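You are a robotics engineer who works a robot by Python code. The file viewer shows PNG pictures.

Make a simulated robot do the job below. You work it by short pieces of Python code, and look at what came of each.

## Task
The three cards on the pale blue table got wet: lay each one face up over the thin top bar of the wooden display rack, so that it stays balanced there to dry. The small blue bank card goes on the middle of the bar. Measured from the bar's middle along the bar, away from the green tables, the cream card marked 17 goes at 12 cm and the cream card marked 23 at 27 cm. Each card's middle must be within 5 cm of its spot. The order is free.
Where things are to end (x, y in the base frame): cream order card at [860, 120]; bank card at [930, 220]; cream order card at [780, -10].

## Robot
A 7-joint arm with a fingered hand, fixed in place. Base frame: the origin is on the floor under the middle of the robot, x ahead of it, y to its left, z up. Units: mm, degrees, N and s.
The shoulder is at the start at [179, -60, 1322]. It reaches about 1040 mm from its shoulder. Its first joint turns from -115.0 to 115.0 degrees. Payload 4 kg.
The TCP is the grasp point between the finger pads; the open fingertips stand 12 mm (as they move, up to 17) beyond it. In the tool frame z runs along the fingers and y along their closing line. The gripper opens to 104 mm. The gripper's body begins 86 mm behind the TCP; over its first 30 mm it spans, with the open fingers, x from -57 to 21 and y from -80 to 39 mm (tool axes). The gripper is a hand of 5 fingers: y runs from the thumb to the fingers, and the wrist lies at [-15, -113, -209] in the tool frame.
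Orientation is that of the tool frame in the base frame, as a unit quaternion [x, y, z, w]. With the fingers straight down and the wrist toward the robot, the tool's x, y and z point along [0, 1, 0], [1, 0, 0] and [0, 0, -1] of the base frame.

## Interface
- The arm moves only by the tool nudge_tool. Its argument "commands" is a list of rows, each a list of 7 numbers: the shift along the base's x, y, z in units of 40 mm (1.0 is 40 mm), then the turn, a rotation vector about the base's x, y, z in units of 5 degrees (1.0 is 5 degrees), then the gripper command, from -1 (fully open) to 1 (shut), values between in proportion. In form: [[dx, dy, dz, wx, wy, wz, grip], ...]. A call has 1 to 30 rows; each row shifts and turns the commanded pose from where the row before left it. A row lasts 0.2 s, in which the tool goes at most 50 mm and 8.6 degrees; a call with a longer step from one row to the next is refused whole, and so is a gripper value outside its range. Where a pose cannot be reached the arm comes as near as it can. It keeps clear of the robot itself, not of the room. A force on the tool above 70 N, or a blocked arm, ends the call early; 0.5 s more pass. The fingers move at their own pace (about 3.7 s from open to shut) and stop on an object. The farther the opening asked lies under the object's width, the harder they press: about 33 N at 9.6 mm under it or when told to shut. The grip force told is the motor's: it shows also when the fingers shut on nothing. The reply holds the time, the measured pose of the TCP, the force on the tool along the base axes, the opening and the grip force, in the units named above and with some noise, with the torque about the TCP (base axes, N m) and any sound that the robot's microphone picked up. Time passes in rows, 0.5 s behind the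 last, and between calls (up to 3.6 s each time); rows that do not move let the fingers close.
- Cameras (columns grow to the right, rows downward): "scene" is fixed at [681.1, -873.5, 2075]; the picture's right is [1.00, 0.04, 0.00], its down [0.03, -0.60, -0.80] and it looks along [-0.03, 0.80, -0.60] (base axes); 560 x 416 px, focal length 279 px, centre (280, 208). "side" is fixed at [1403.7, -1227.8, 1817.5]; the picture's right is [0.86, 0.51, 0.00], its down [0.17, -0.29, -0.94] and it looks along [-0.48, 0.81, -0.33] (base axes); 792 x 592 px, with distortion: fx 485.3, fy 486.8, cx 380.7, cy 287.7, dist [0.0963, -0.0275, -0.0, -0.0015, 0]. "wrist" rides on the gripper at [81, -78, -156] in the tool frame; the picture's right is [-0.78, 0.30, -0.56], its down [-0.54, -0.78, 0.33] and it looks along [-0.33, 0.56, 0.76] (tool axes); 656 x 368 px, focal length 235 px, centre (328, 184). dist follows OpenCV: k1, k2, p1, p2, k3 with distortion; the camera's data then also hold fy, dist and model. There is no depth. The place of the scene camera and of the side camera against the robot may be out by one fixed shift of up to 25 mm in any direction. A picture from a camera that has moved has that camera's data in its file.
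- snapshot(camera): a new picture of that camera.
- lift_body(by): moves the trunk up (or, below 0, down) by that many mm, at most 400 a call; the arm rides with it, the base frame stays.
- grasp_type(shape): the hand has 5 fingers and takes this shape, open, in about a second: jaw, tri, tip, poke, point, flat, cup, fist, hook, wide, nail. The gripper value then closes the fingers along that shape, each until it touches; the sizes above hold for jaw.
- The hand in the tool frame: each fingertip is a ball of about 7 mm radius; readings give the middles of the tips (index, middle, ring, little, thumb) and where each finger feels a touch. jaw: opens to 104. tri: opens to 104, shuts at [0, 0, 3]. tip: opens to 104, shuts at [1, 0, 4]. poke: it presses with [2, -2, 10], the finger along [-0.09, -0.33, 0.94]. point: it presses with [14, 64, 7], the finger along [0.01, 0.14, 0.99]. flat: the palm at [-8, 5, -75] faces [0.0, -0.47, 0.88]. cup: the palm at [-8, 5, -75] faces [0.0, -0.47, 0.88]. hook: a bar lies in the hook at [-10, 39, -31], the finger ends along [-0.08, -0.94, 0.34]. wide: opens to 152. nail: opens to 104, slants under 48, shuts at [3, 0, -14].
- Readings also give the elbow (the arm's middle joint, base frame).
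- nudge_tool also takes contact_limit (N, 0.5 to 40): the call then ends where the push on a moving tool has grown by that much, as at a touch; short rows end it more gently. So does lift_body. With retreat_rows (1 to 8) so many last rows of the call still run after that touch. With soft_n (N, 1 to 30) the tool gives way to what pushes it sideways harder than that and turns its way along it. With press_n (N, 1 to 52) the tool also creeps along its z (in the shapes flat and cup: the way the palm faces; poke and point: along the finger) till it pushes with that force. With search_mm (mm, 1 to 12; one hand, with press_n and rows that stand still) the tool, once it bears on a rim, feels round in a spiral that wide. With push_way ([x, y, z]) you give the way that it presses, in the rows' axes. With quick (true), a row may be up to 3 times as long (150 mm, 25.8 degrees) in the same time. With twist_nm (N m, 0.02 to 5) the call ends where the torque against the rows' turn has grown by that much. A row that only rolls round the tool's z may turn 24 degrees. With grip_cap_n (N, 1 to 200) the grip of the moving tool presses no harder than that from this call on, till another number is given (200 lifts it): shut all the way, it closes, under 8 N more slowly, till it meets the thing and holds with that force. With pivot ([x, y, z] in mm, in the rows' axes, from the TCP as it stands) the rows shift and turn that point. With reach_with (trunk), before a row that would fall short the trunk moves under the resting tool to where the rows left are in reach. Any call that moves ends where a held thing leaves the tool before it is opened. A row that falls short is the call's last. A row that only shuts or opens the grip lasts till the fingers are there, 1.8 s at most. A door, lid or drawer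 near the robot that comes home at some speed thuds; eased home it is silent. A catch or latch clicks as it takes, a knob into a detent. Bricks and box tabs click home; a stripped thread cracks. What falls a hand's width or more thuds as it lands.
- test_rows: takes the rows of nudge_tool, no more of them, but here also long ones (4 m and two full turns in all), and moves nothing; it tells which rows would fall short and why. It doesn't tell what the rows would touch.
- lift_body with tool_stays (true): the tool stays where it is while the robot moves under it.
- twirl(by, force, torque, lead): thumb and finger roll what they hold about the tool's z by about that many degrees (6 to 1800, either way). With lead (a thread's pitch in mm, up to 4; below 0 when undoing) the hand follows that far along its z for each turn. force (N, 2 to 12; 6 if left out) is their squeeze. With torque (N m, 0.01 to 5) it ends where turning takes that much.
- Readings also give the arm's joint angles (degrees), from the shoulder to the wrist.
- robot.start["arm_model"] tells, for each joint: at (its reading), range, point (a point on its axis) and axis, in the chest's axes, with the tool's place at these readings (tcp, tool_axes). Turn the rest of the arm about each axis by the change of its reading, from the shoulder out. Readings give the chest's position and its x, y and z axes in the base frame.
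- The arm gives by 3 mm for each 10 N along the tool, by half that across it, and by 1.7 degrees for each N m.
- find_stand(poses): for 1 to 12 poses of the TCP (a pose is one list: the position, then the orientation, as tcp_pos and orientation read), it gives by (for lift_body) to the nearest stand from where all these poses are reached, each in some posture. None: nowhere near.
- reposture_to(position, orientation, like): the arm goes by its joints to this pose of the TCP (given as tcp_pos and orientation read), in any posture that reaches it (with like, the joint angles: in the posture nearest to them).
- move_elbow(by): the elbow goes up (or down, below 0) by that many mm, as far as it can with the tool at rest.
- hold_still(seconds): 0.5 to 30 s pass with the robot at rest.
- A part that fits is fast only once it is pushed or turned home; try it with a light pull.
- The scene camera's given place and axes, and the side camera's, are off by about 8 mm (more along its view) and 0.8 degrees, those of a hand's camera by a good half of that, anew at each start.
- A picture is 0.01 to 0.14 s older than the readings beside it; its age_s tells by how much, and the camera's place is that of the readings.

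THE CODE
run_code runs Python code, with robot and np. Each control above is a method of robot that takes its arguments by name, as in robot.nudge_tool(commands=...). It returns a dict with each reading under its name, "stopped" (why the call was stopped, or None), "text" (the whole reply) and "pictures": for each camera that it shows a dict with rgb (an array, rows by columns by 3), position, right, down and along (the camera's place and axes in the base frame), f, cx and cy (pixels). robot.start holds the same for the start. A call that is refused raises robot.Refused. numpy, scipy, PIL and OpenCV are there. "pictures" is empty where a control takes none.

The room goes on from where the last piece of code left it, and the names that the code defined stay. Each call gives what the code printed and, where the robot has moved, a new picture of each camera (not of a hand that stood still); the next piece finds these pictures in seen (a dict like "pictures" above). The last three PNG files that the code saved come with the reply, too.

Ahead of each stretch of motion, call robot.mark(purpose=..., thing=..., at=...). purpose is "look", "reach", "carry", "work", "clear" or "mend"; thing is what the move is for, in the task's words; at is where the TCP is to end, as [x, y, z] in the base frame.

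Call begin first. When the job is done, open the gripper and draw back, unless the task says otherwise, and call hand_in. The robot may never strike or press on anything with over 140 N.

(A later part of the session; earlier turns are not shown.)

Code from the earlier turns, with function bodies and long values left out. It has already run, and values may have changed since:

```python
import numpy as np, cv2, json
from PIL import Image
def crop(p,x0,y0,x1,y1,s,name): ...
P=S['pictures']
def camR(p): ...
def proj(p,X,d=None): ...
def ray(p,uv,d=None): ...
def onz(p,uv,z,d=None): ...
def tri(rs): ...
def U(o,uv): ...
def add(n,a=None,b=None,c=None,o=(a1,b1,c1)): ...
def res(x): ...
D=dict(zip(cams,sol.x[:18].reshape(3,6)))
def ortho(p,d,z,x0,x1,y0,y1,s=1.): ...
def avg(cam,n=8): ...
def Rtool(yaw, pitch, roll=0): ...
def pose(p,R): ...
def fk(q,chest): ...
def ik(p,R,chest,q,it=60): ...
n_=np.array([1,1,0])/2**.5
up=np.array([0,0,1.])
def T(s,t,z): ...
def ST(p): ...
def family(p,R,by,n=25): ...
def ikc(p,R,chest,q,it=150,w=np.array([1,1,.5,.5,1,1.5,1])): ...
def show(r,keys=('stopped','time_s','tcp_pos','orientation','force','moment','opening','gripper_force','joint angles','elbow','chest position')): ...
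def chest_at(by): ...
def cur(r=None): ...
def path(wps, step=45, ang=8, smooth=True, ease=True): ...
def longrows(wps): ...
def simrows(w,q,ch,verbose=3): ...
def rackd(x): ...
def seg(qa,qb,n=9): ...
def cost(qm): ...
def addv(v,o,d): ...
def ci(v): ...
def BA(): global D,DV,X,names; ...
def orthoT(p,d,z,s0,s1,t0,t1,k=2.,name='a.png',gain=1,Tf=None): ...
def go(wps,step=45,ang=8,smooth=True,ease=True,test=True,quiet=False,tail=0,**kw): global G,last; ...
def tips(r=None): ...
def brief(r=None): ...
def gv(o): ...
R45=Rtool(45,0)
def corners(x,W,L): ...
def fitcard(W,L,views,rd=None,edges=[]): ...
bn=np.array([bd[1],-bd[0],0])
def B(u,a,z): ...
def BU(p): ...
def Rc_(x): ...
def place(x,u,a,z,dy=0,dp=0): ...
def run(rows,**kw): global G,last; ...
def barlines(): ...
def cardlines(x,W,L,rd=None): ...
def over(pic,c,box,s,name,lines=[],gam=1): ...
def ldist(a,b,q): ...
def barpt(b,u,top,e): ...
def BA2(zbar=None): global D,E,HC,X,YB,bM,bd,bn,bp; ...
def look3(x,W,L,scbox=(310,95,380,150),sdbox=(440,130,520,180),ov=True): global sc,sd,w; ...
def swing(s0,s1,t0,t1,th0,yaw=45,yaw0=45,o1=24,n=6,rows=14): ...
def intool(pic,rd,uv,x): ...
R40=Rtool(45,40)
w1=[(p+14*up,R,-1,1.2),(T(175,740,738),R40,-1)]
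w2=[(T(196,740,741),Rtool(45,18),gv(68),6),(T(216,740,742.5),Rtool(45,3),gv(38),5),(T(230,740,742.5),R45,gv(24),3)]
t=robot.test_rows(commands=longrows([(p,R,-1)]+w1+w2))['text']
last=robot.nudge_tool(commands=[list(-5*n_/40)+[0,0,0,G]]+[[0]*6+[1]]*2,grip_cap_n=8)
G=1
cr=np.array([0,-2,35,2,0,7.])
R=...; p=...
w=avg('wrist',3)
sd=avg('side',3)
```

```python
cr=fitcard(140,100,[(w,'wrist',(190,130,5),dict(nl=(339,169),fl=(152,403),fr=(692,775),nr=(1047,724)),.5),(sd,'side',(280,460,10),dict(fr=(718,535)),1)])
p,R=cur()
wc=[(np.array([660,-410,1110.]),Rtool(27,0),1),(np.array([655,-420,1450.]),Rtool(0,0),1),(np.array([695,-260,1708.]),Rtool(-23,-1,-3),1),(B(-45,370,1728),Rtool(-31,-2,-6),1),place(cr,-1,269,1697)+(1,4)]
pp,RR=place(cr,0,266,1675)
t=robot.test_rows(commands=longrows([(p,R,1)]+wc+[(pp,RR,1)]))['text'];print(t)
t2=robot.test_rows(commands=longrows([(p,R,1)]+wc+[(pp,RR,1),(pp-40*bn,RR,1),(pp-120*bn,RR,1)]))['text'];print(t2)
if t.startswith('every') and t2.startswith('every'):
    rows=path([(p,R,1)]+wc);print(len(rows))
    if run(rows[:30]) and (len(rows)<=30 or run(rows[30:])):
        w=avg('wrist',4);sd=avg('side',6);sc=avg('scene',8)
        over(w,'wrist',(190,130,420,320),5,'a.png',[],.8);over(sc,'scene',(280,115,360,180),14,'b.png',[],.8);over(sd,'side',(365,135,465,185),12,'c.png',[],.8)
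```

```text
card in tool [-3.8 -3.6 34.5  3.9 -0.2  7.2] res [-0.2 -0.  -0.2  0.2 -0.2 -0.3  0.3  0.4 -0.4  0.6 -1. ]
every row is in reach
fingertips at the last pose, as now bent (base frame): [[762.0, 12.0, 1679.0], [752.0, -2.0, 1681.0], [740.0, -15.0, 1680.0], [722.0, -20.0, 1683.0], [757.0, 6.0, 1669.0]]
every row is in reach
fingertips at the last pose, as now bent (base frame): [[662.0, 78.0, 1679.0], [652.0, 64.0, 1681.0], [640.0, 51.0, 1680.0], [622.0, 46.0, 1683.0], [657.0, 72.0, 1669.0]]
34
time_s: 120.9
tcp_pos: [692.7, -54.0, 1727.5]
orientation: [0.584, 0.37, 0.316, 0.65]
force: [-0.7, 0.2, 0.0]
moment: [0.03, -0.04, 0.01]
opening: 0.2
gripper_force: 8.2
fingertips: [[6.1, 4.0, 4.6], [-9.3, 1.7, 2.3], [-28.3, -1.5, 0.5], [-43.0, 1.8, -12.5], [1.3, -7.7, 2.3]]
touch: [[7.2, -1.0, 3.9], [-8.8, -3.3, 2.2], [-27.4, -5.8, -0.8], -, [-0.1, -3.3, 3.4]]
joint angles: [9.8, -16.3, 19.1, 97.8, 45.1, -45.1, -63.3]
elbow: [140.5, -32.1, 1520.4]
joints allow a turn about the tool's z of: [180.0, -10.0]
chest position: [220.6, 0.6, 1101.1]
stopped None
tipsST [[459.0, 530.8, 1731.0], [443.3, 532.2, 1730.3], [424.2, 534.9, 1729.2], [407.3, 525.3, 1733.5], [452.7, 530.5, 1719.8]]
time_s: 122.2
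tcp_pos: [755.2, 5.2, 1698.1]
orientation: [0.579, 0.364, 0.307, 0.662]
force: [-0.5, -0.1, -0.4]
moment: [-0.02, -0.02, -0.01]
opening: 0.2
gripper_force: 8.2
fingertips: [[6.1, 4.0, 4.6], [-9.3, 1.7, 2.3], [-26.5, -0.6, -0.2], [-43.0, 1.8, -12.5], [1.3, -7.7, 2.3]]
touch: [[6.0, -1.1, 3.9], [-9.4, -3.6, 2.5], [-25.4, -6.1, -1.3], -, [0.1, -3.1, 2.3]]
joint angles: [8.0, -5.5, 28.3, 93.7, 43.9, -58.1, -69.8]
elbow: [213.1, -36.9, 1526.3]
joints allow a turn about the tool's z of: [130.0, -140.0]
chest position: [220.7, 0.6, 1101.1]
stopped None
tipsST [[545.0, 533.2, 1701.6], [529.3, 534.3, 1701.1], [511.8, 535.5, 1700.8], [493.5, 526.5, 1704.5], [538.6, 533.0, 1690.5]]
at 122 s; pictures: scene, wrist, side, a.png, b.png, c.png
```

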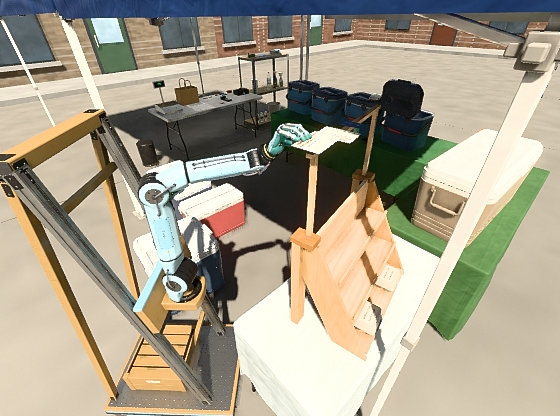

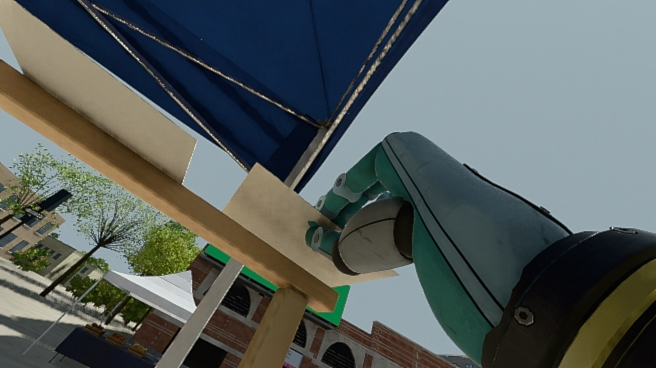

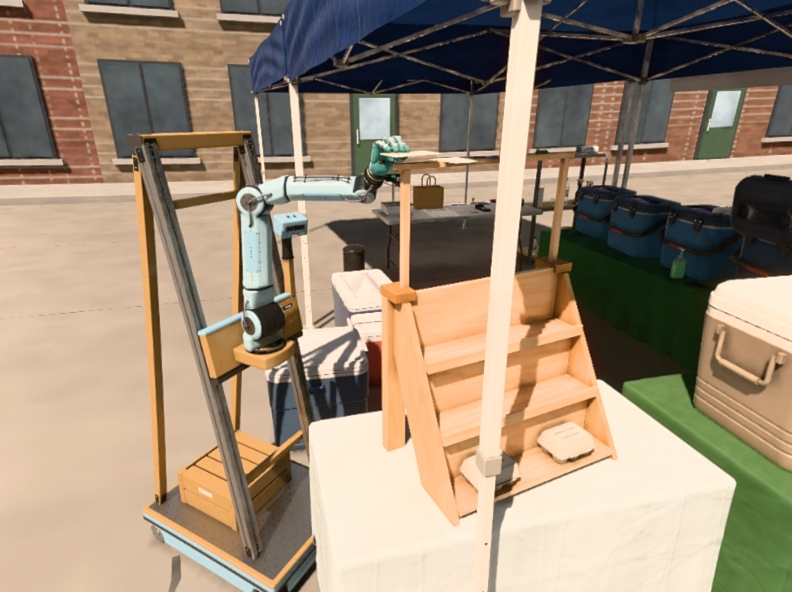

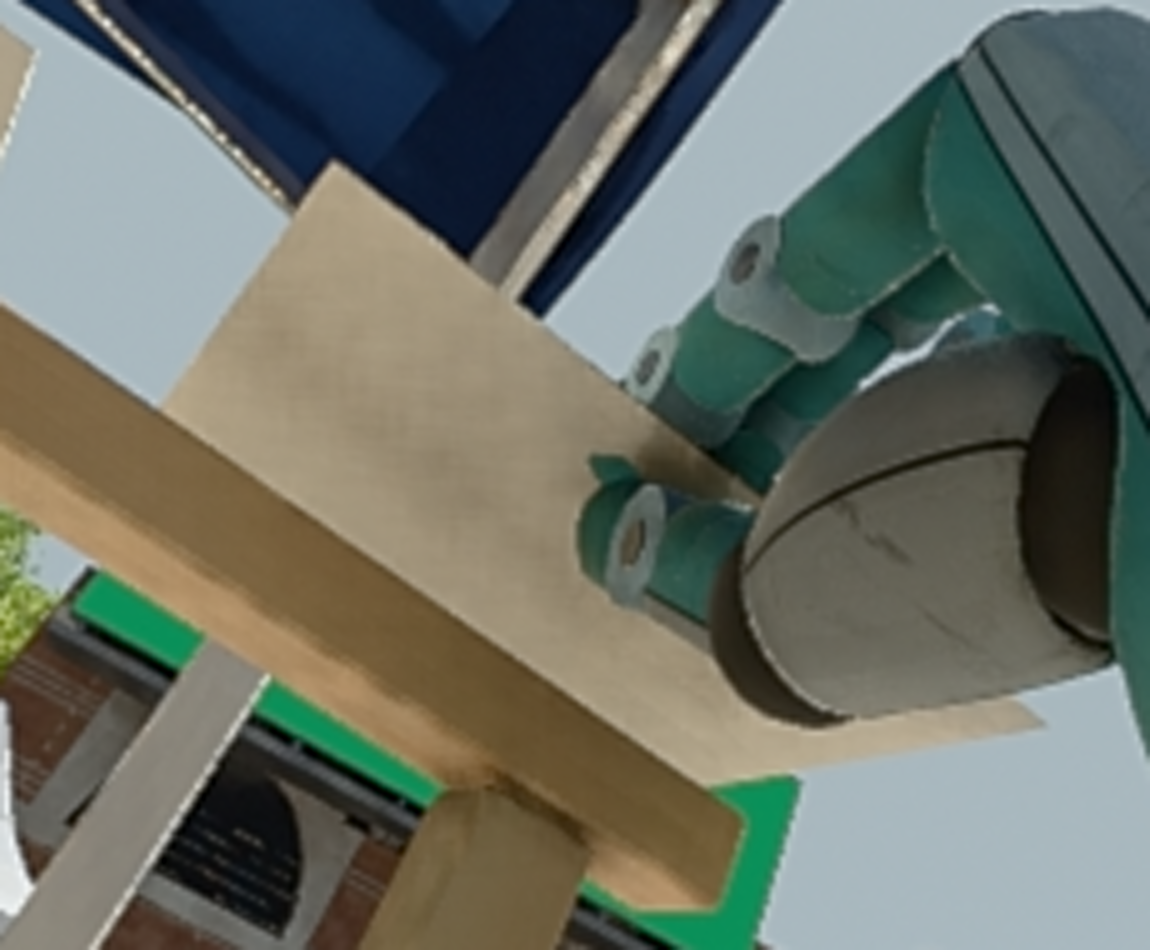

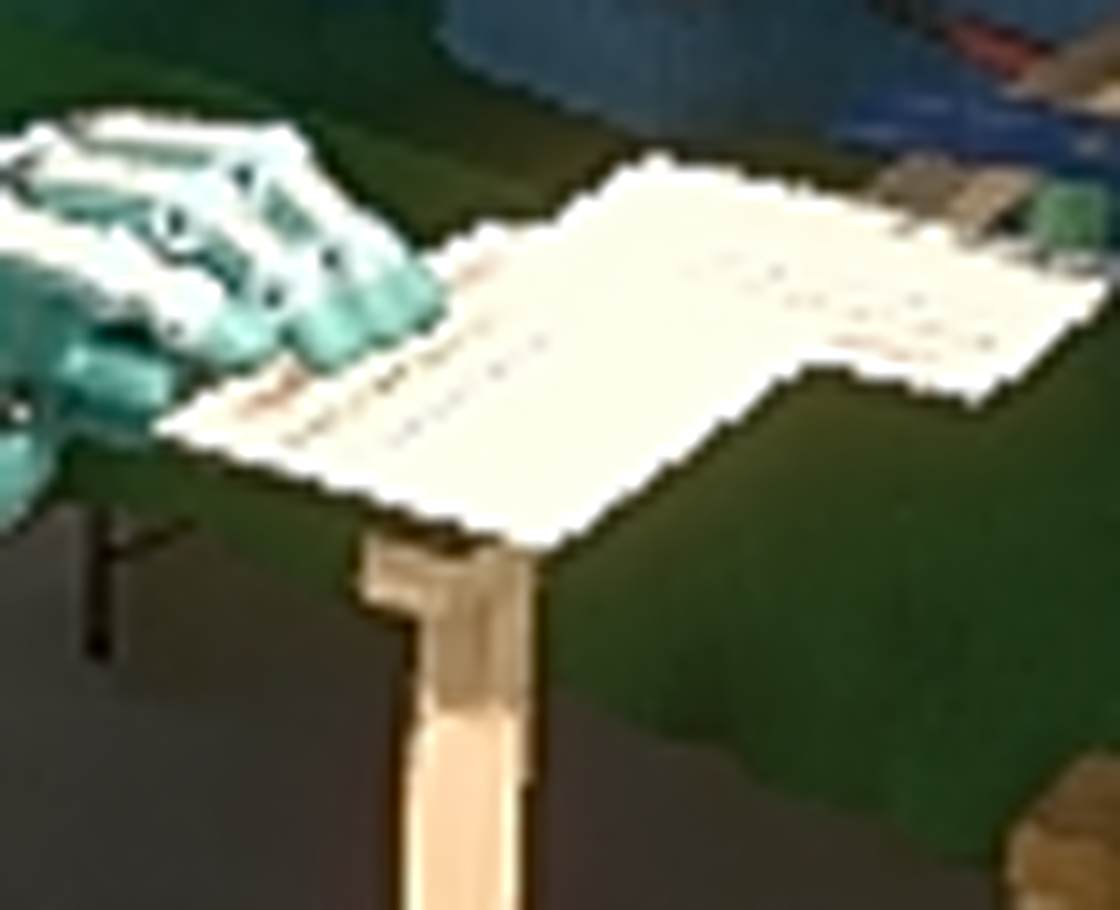

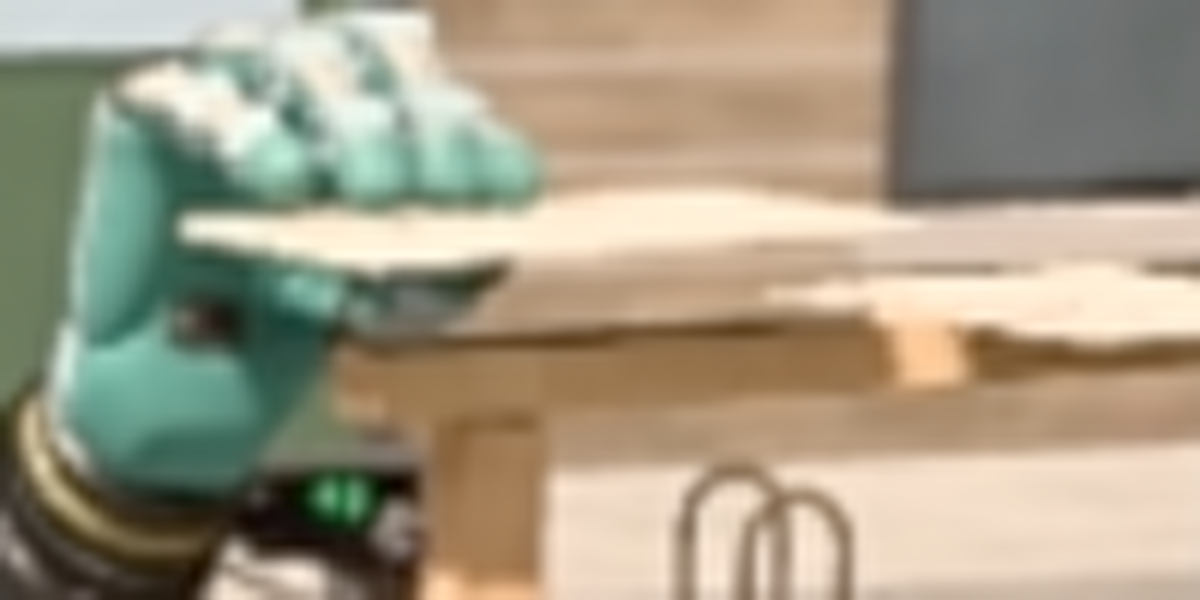

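```python
ow=(190,130,5)
cr=fitcard(140,100,[(w,'wrist',ow,dict(nl=(334,158),nr=(1048,726)),.4),(sc,'scene',(280,115,14),dict(nr=(152,428),fr=(548,552)),.7),(sd,'side',(365,135,12),dict(nr=(175,228),fr=(385,272)),1)],edges=[(w,'wrist',ow,('nl','fl'),(162,406),.4),(w,'wrist',ow,('nr','fr'),(712,787),.4)])
p,R=cur();c=BU(p+R@cr[:3]);print('centre',c,{k:BU(p+R@c_) for k,c_ in corners(cr,140,100).items()})
print('bar near edge',[BU(onz(w,U(ow,uv),1673,D['wrist'])) for uv in [(0,300),(162,408),(745,812)]])
if abs(c[0])<5 and abs(c[2]-1696)<4:
    pp,RR=place(cr,0,267,1675)
    robot.mark(purpose='carry',thing='cream card marked 23',at=list(map(float,pp)))
    go([(pp,RR,1)],step=6,contact_limit=3)
    w=avg('wrist',4);sd=avg('side',6);sc=avg('scene',8)
    orthoT(w,D['wrist'],1673,-110,30,100,360,4,'a.png',Tf=B)
    orthoT(sc,D['scene'],1674,-110,110,-50,380,3,'b.png',Tf=B)
    over(sd,'side',(365,135,465,185),12,'c.png',[],.8)
```

```text
card in tool [-2.6 -4.1 32.7  4.9 -2.   8.8] res [-0.1  0.1  0.2  0.2  1.1  0.1  0.3 -0.4  0.1 -0.2 -1.7 -0.2 -0.4  0.2 -0.7]
centre [  -0.   267.  1696.5] {'nl': array([ -47.8,  195.5, 1699.3]), 'fl': array([  52.2,  198.7, 1697.4]), 'fr': array([  47.7,  338.5, 1693.7]), 'nr': array([ -52.2,  335.4, 1695.6])}
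bar near edge [array([  -9.2,  173.4, 1673. ]), array([ -10.4,  199.3, 1673. ]), array([ -10. ,  314.1, 1673. ])]
4 rows
time_s: 123.8
tcp_pos: [753.0, 4.5, 1677.5]
orientation: [0.562, 0.375, 0.311, 0.669]
force: [-0.4, -0.4, 0.1]
moment: [0.01, -0.01, 0.0]
opening: 0.2
gripper_force: 8.1
fingertips: [[6.1, 4.0, 4.6], [-9.3, 1.7, 2.3], [-28.1, 0.1, -0.2], [-43.0, 1.8, -12.5], [1.3, -7.7, 2.3]]
touch: [[6.8, -0.9, 4.1], [-10.7, -3.0, 1.9], [-26.8, -6.2, 0.0], -, [0.3, -2.3, 2.7]]
joint angles: [8.4, -6.7, 27.1, 98.6, 39.5, -58.6, -64.0]
elbow: [210.4, -40.7, 1525.9]
joints allow a turn about the tool's z of: [220.0, -220.0]
chest position: [220.7, 0.6, 1101.1]
stopped None
tipsST [[543.1, 531.9, 1680.9], [527.4, 533.3, 1680.8], [508.5, 535.2, 1681.9], [491.5, 526.4, 1684.7], [536.4, 532.1, 1669.9]]
at 124 s; pictures: scene, wrist, side, a.png, b.png, c.png
```

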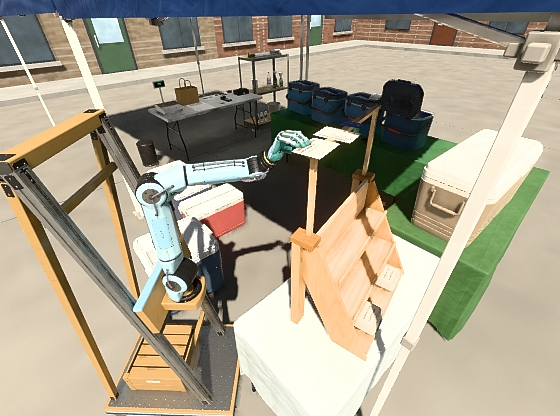

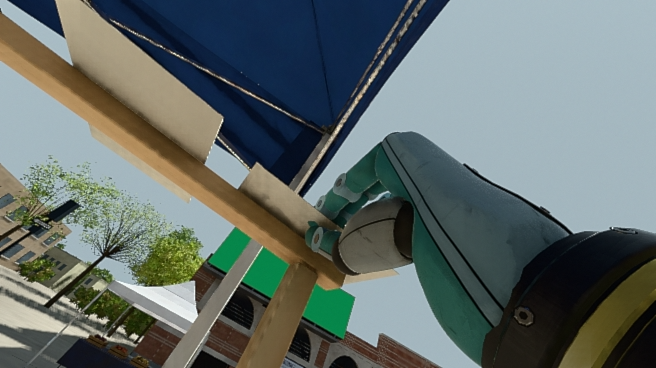

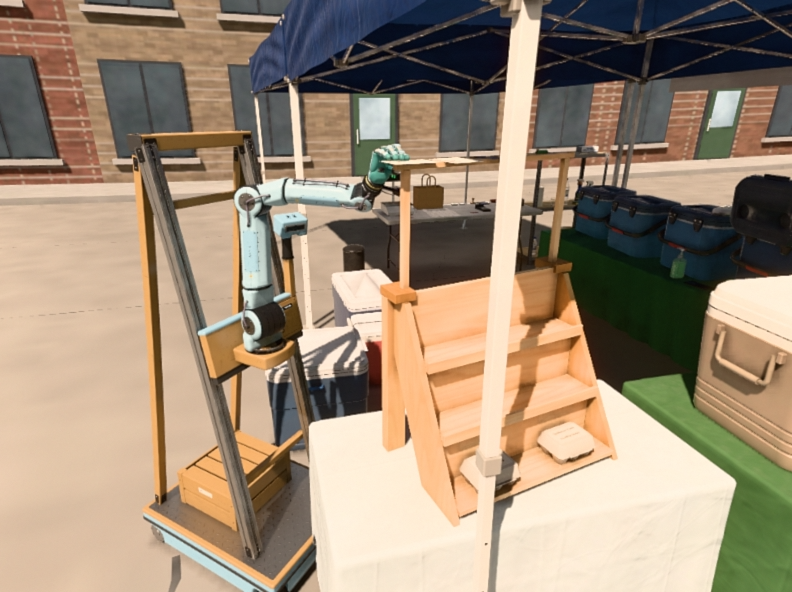

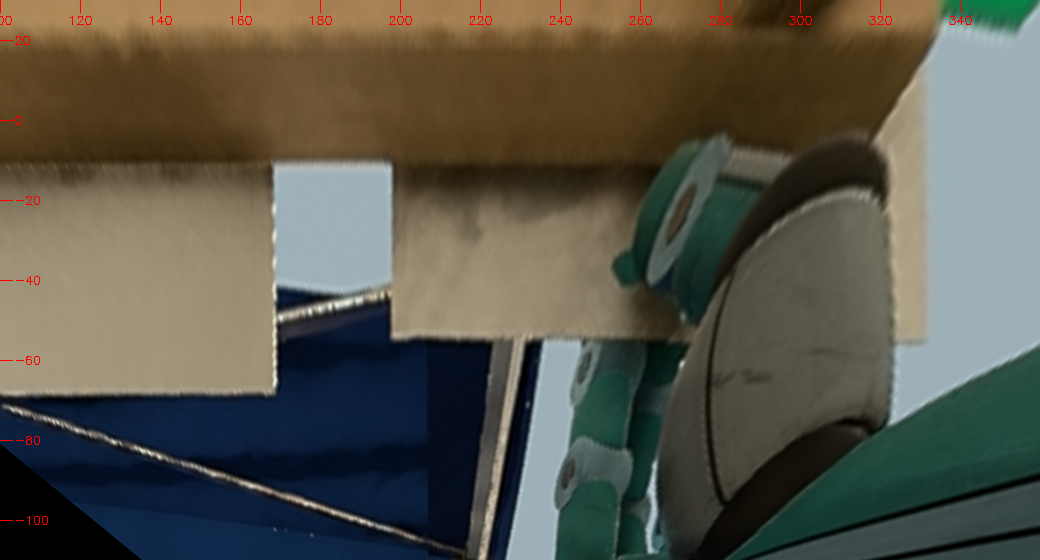

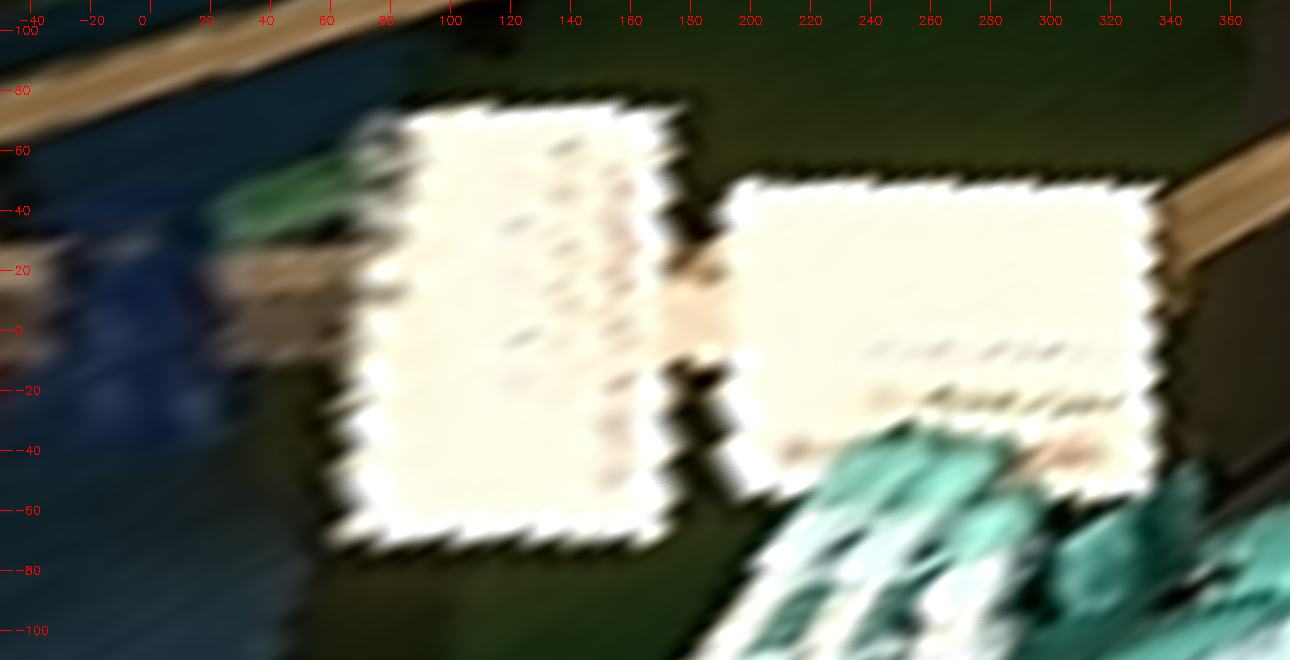

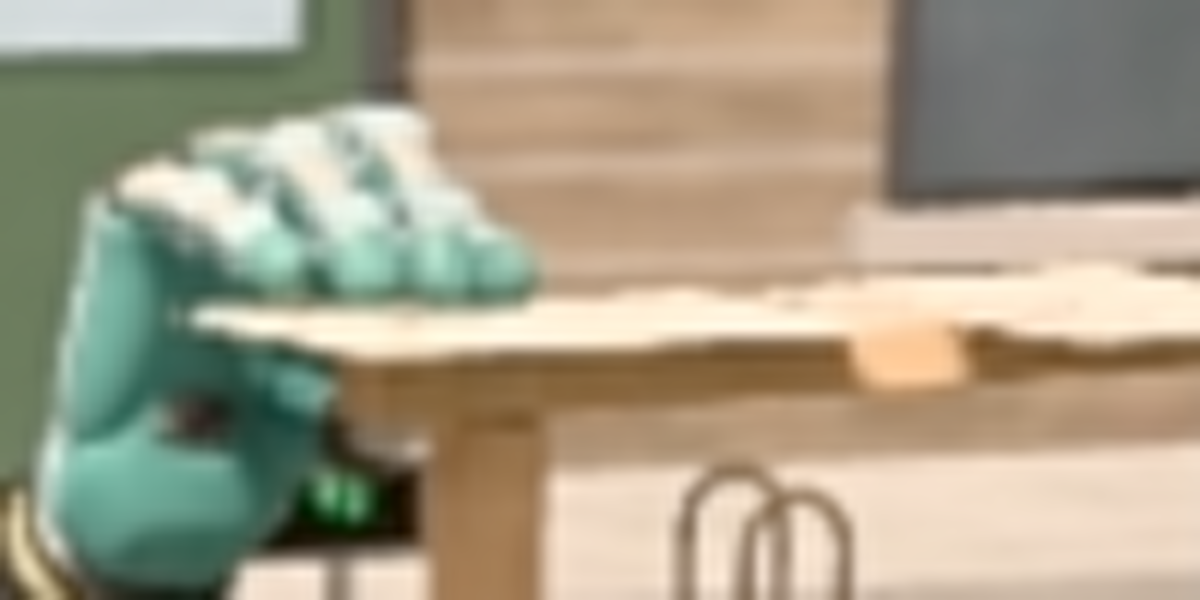

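```python
run([list((1.2*bn-2.5*up)/40)+[0,0,0,1]])
p,R=cur()
robot.mark(purpose='clear',thing='cream card marked 23',at=list(map(float,p-120*bn)))
run([[0]*6+[gv(24)]])
print([BU(x) for x in tips()])
w=avg('wrist',4);sd=avg('side',6);sc=avg('scene',8)
orthoT(w,D['wrist'],1673,-110,30,100,360,4,'a.png',Tf=B)
orthoT(sc,D['scene'],1674,-110,110,-50,380,3,'b.png',Tf=B)
over(sd,'side',(365,135,465,185),12,'c.png',[],.8)
```

```text
time_s: 124.3
tcp_pos: [753.5, 5.7, 1675.7]
orientation: [0.562, 0.375, 0.311, 0.669]
force: [-0.2, 0.0, -0.2]
moment: [0.01, 0.0, 0.01]
opening: 0.2
gripper_force: 8.0
fingertips: [[6.1, 4.0, 4.6], [-9.3, 1.7, 2.3], [-28.1, 0.1, -0.2], [-43.0, 1.8, -12.5], [1.3, -7.7, 2.3]]
touch: [[5.9, -1.2, 4.1], [-10.6, -2.8, 1.8], [-26.8, -6.2, -0.9], -, [-0.2, -2.5, 3.1]]
joint angles: [8.4, -6.7, 27.0, 99.0, 39.3, -58.9, -63.7]
elbow: [210.4, -40.7, 1525.9]
joints allow a turn about the tool's z of: [220.0, -220.0]
chest position: [220.7, 0.6, 1101.1]
stopped None
tipsST [[544.3, 531.4, 1679.1], [528.6, 532.8, 1679.0], [509.7, 534.8, 1680.1], [492.7, 525.9, 1682.9], [537.6, 531.6, 1668.1]]
time_s: 125.9
tcp_pos: [753.5, 5.7, 1675.4]
orientation: [0.561, 0.376, 0.312, 0.668]
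force: [0.5, 0.3, -0.1]
mean force: [0.07, -0.11, 0.06]
moment: [0.02, -0.05, 0.02]
opening: 24.4
gripper_force: 0.1
fingertips: [[6.4, 18.9, 4.7], [-11.2, 19.3, 3.5], [-27.3, 18.7, 0.4], [-43.6, 21.0, -11.7], [0.1, -20.1, 2.7]]
joint angles: [8.4, -6.7, 27.0, 99.1, 39.3, -58.9, -63.6]
elbow: [210.4, -40.7, 1525.9]
joints allow a turn about the tool's z of: [220.0, -220.0]
chest position: [220.7, 0.6, 1101.1]
stopped None
tipsST [[546.5, 529.6, 1693.4], [529.4, 532.3, 1696.4], [513.0, 533.0, 1698.0], [494.8, 524.7, 1701.7], [535.0, 533.8, 1655.8]]
[array([ -31.8,  255.4, 1693.4]), array([ -32.6,  272.8, 1696.4]), array([ -35.2,  288.9, 1698. ]), array([ -47.1,  305.2, 1701.7]), array([ -30. ,  267.6, 1655.8])]
at 126 s; pictures: scene, wrist, side, a.png, b.png, c.png
```

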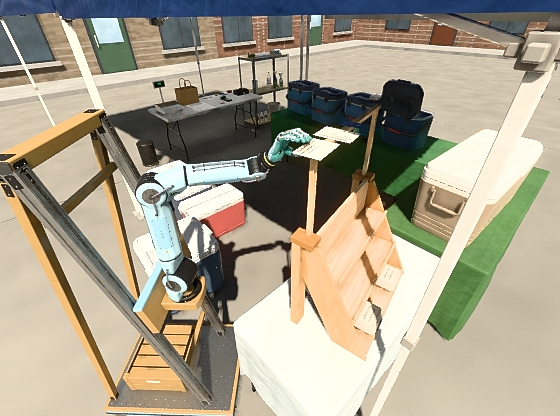

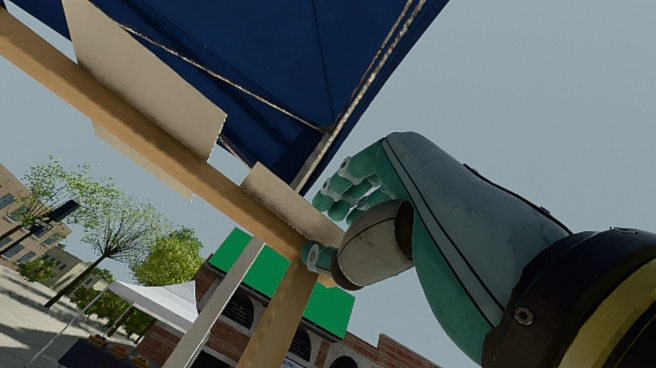

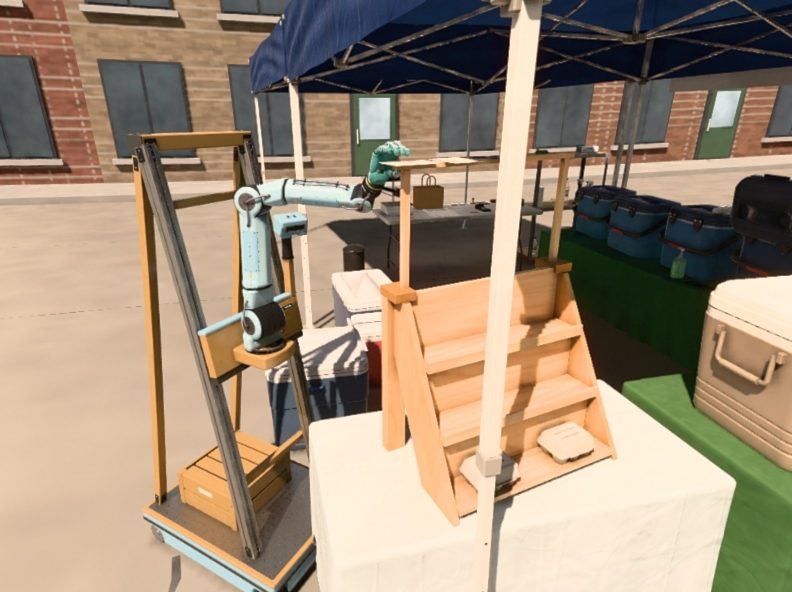

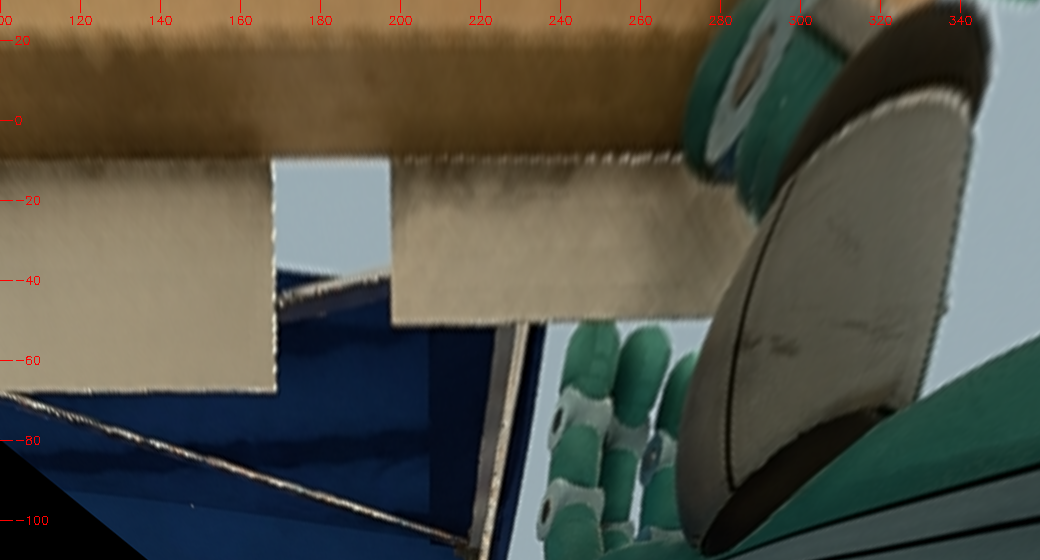

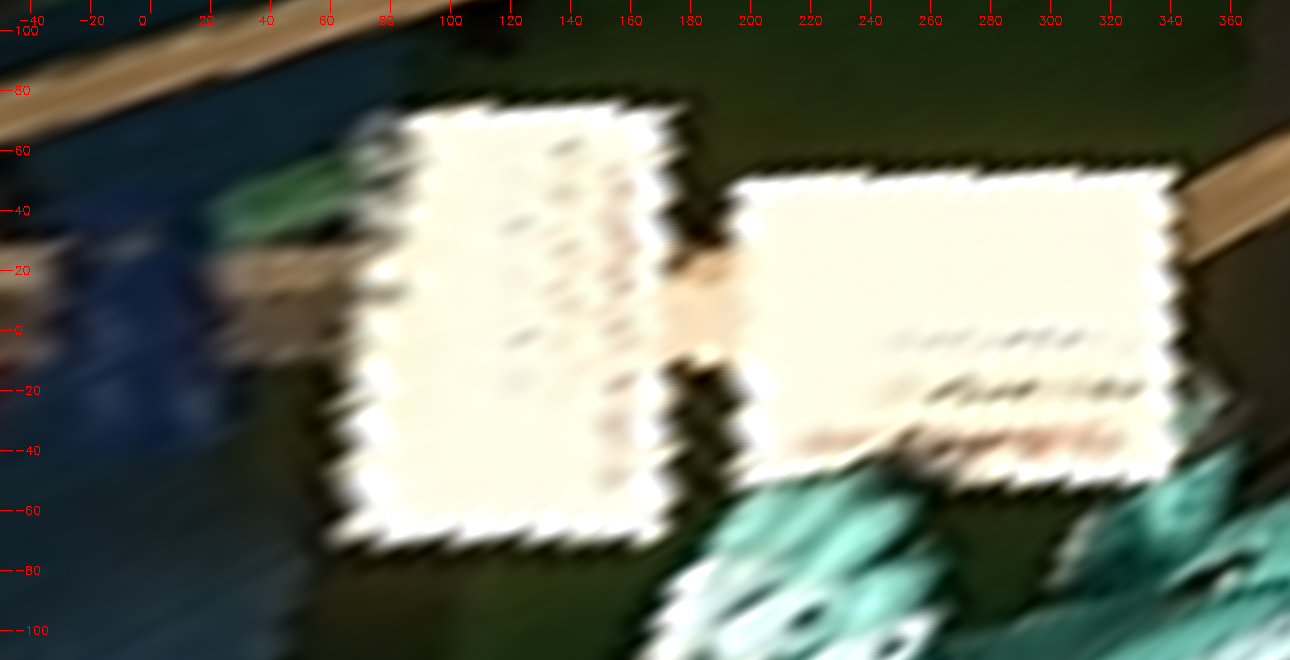

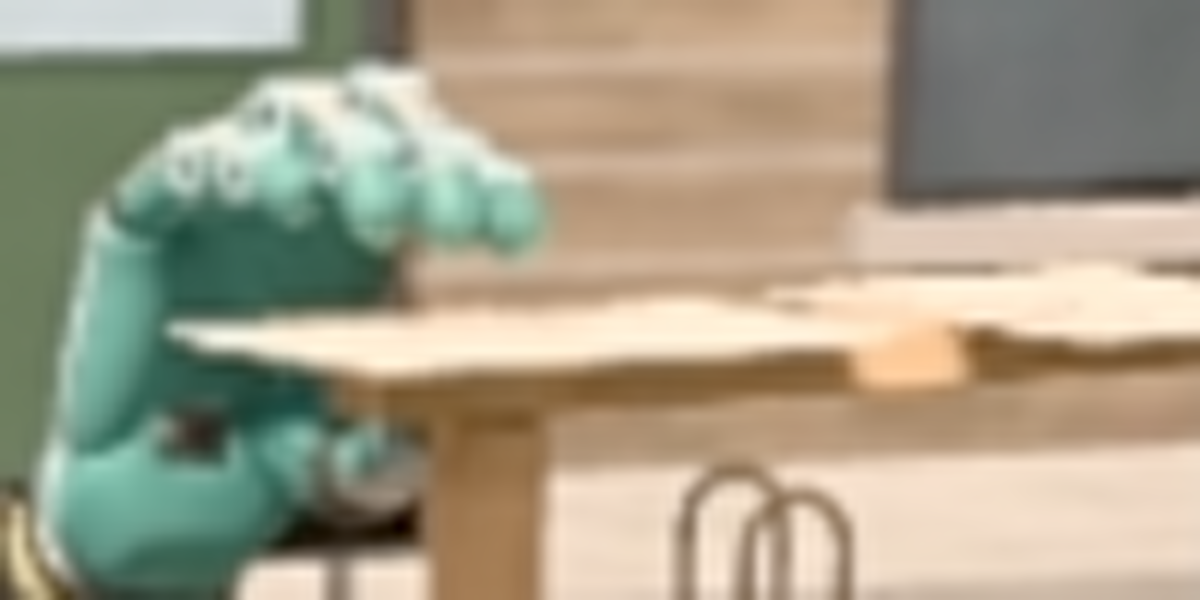

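```python
p,R=cur()
for d in (150,135,120):
    wr=[(p-40*bn,R,gv(44),4),(p-d*bn,R,-1,10)]
    if robot.test_rows(commands=longrows([(p,R,G)]+wr))['text'].startswith('every'): break
robot.mark(purpose='clear',thing='cream card marked 23',at=list(map(float,p-d*bn)))
go(wr);print(d)
w=avg('wrist',4);sd=avg('side',6);sc=avg('scene',8)
orthoT(w,D['wrist'],1673,-110,110,-60,380,3,'a.png',Tf=B)
over(sc,'scene',(270,90,400,185),9,'b.png',[],.7)
df=np.abs(sd['rgb']-np.array(P['side']['rgb'],float)).max(2);Image.fromarray(np.clip(df*3,0,255).astype(np.uint8)).save('c.png')
print(B(1,-4,0),B(1,118,0),B(0,268,0))
```

```text
14 rows
time_s: 129.4
tcp_pos: [627.7, 88.1, 1674.6]
orientation: [0.561, 0.376, 0.312, 0.668]
force: [0.4, 0.4, 0.6]
moment: [-0.01, 0.0, -0.01]
opening: 97.2
gripper_force: 0.1
fingertips: [[5.4, 57.6, 3.1], [-11.0, 58.1, 4.2], [-27.8, 57.5, -1.3], [-42.3, 52.3, -16.6], [0.3, -58.8, 1.8]]
joint angles: [0.5, -17.8, 33.1, 106.1, 52.2, -65.6, -76.3]
elbow: [120.0, -39.0, 1513.5]
joints allow a turn about the tool's z of: [70.0, -10.0]
chest position: [220.1, -0.8, 1100.3]
stopped None
tipsST [[519.4, 376.4, 1730.8], [504.0, 381.1, 1733.8], [486.4, 379.6, 1735.3], [468.1, 368.7, 1731.1], [499.4, 390.3, 1616.8]]
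150
[931.1 210.5   0. ] [864.  108.7   0. ] [780.6 -16.    0. ]
at 129 s; pictures: scene, wrist, side, a.png, b.png, c.png
```

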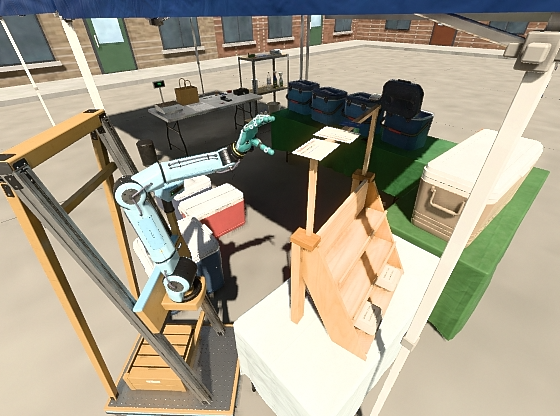

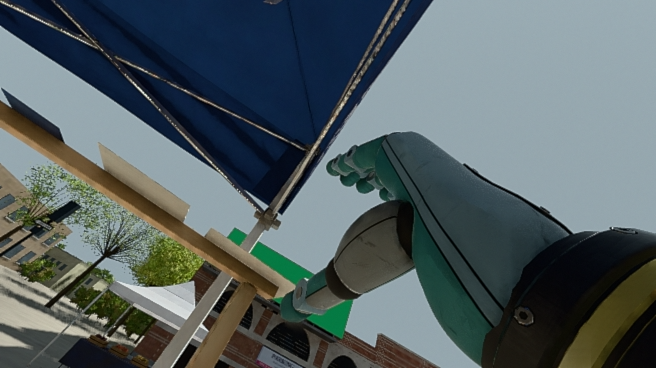

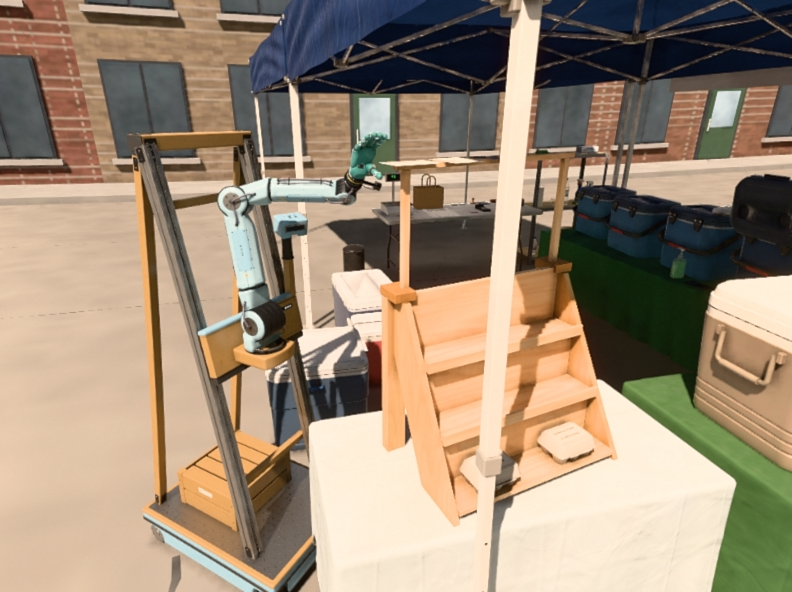

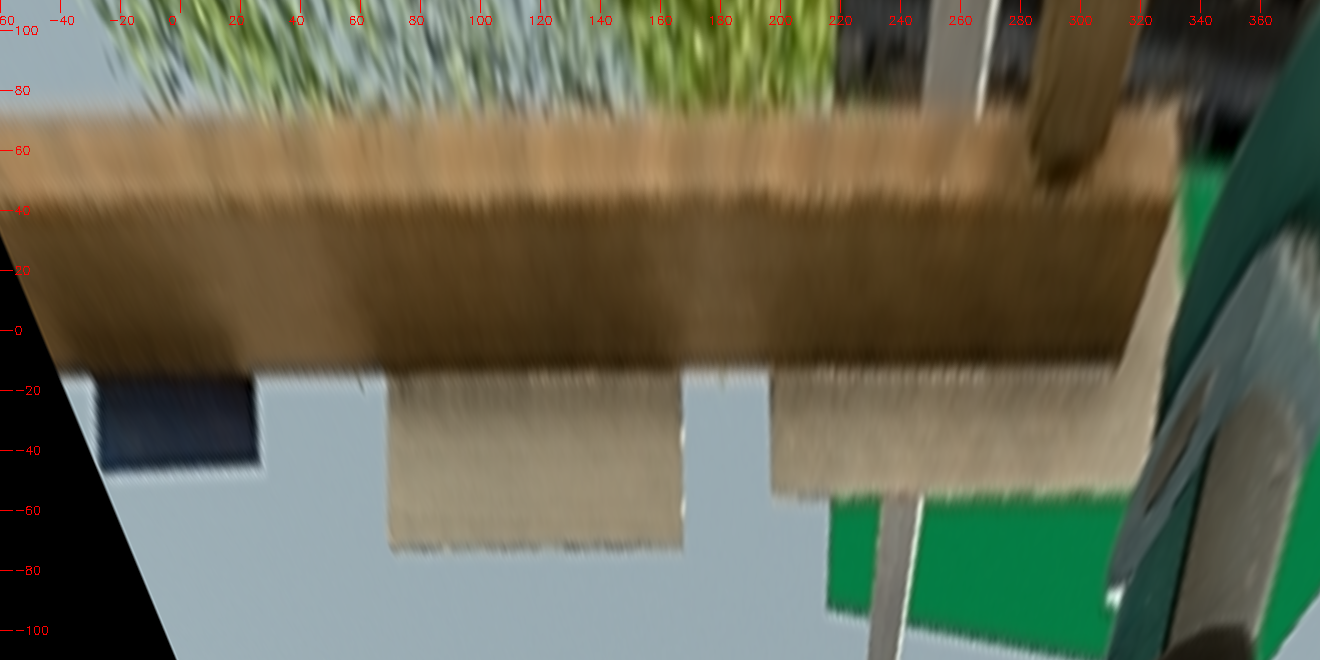

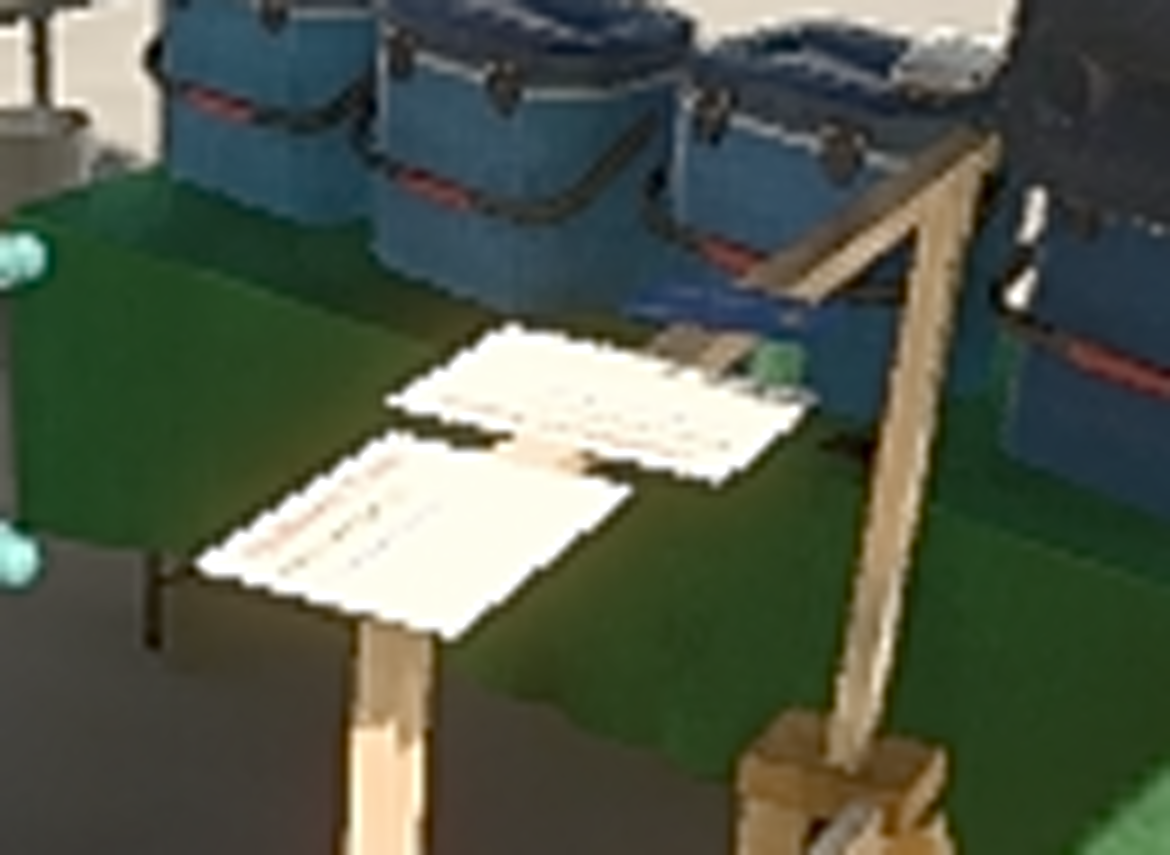

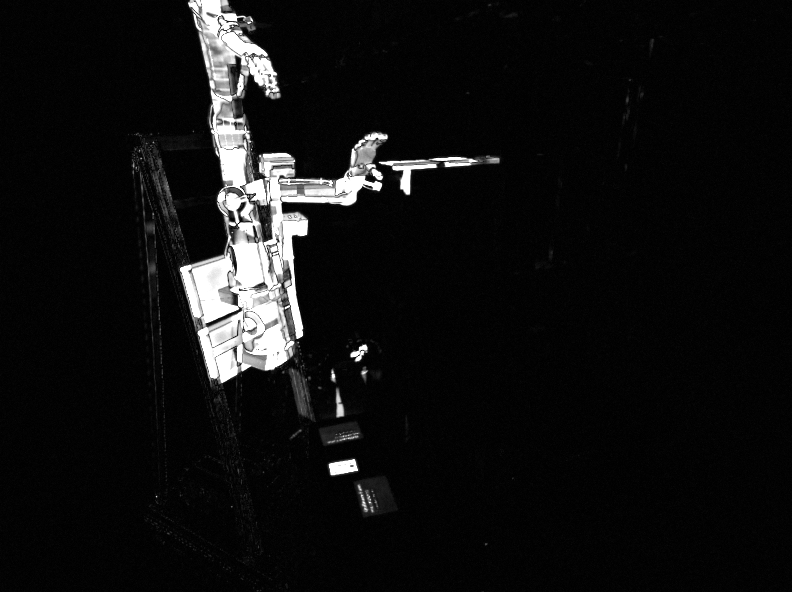

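Request:
hand_in()

```text
Handed in.
```

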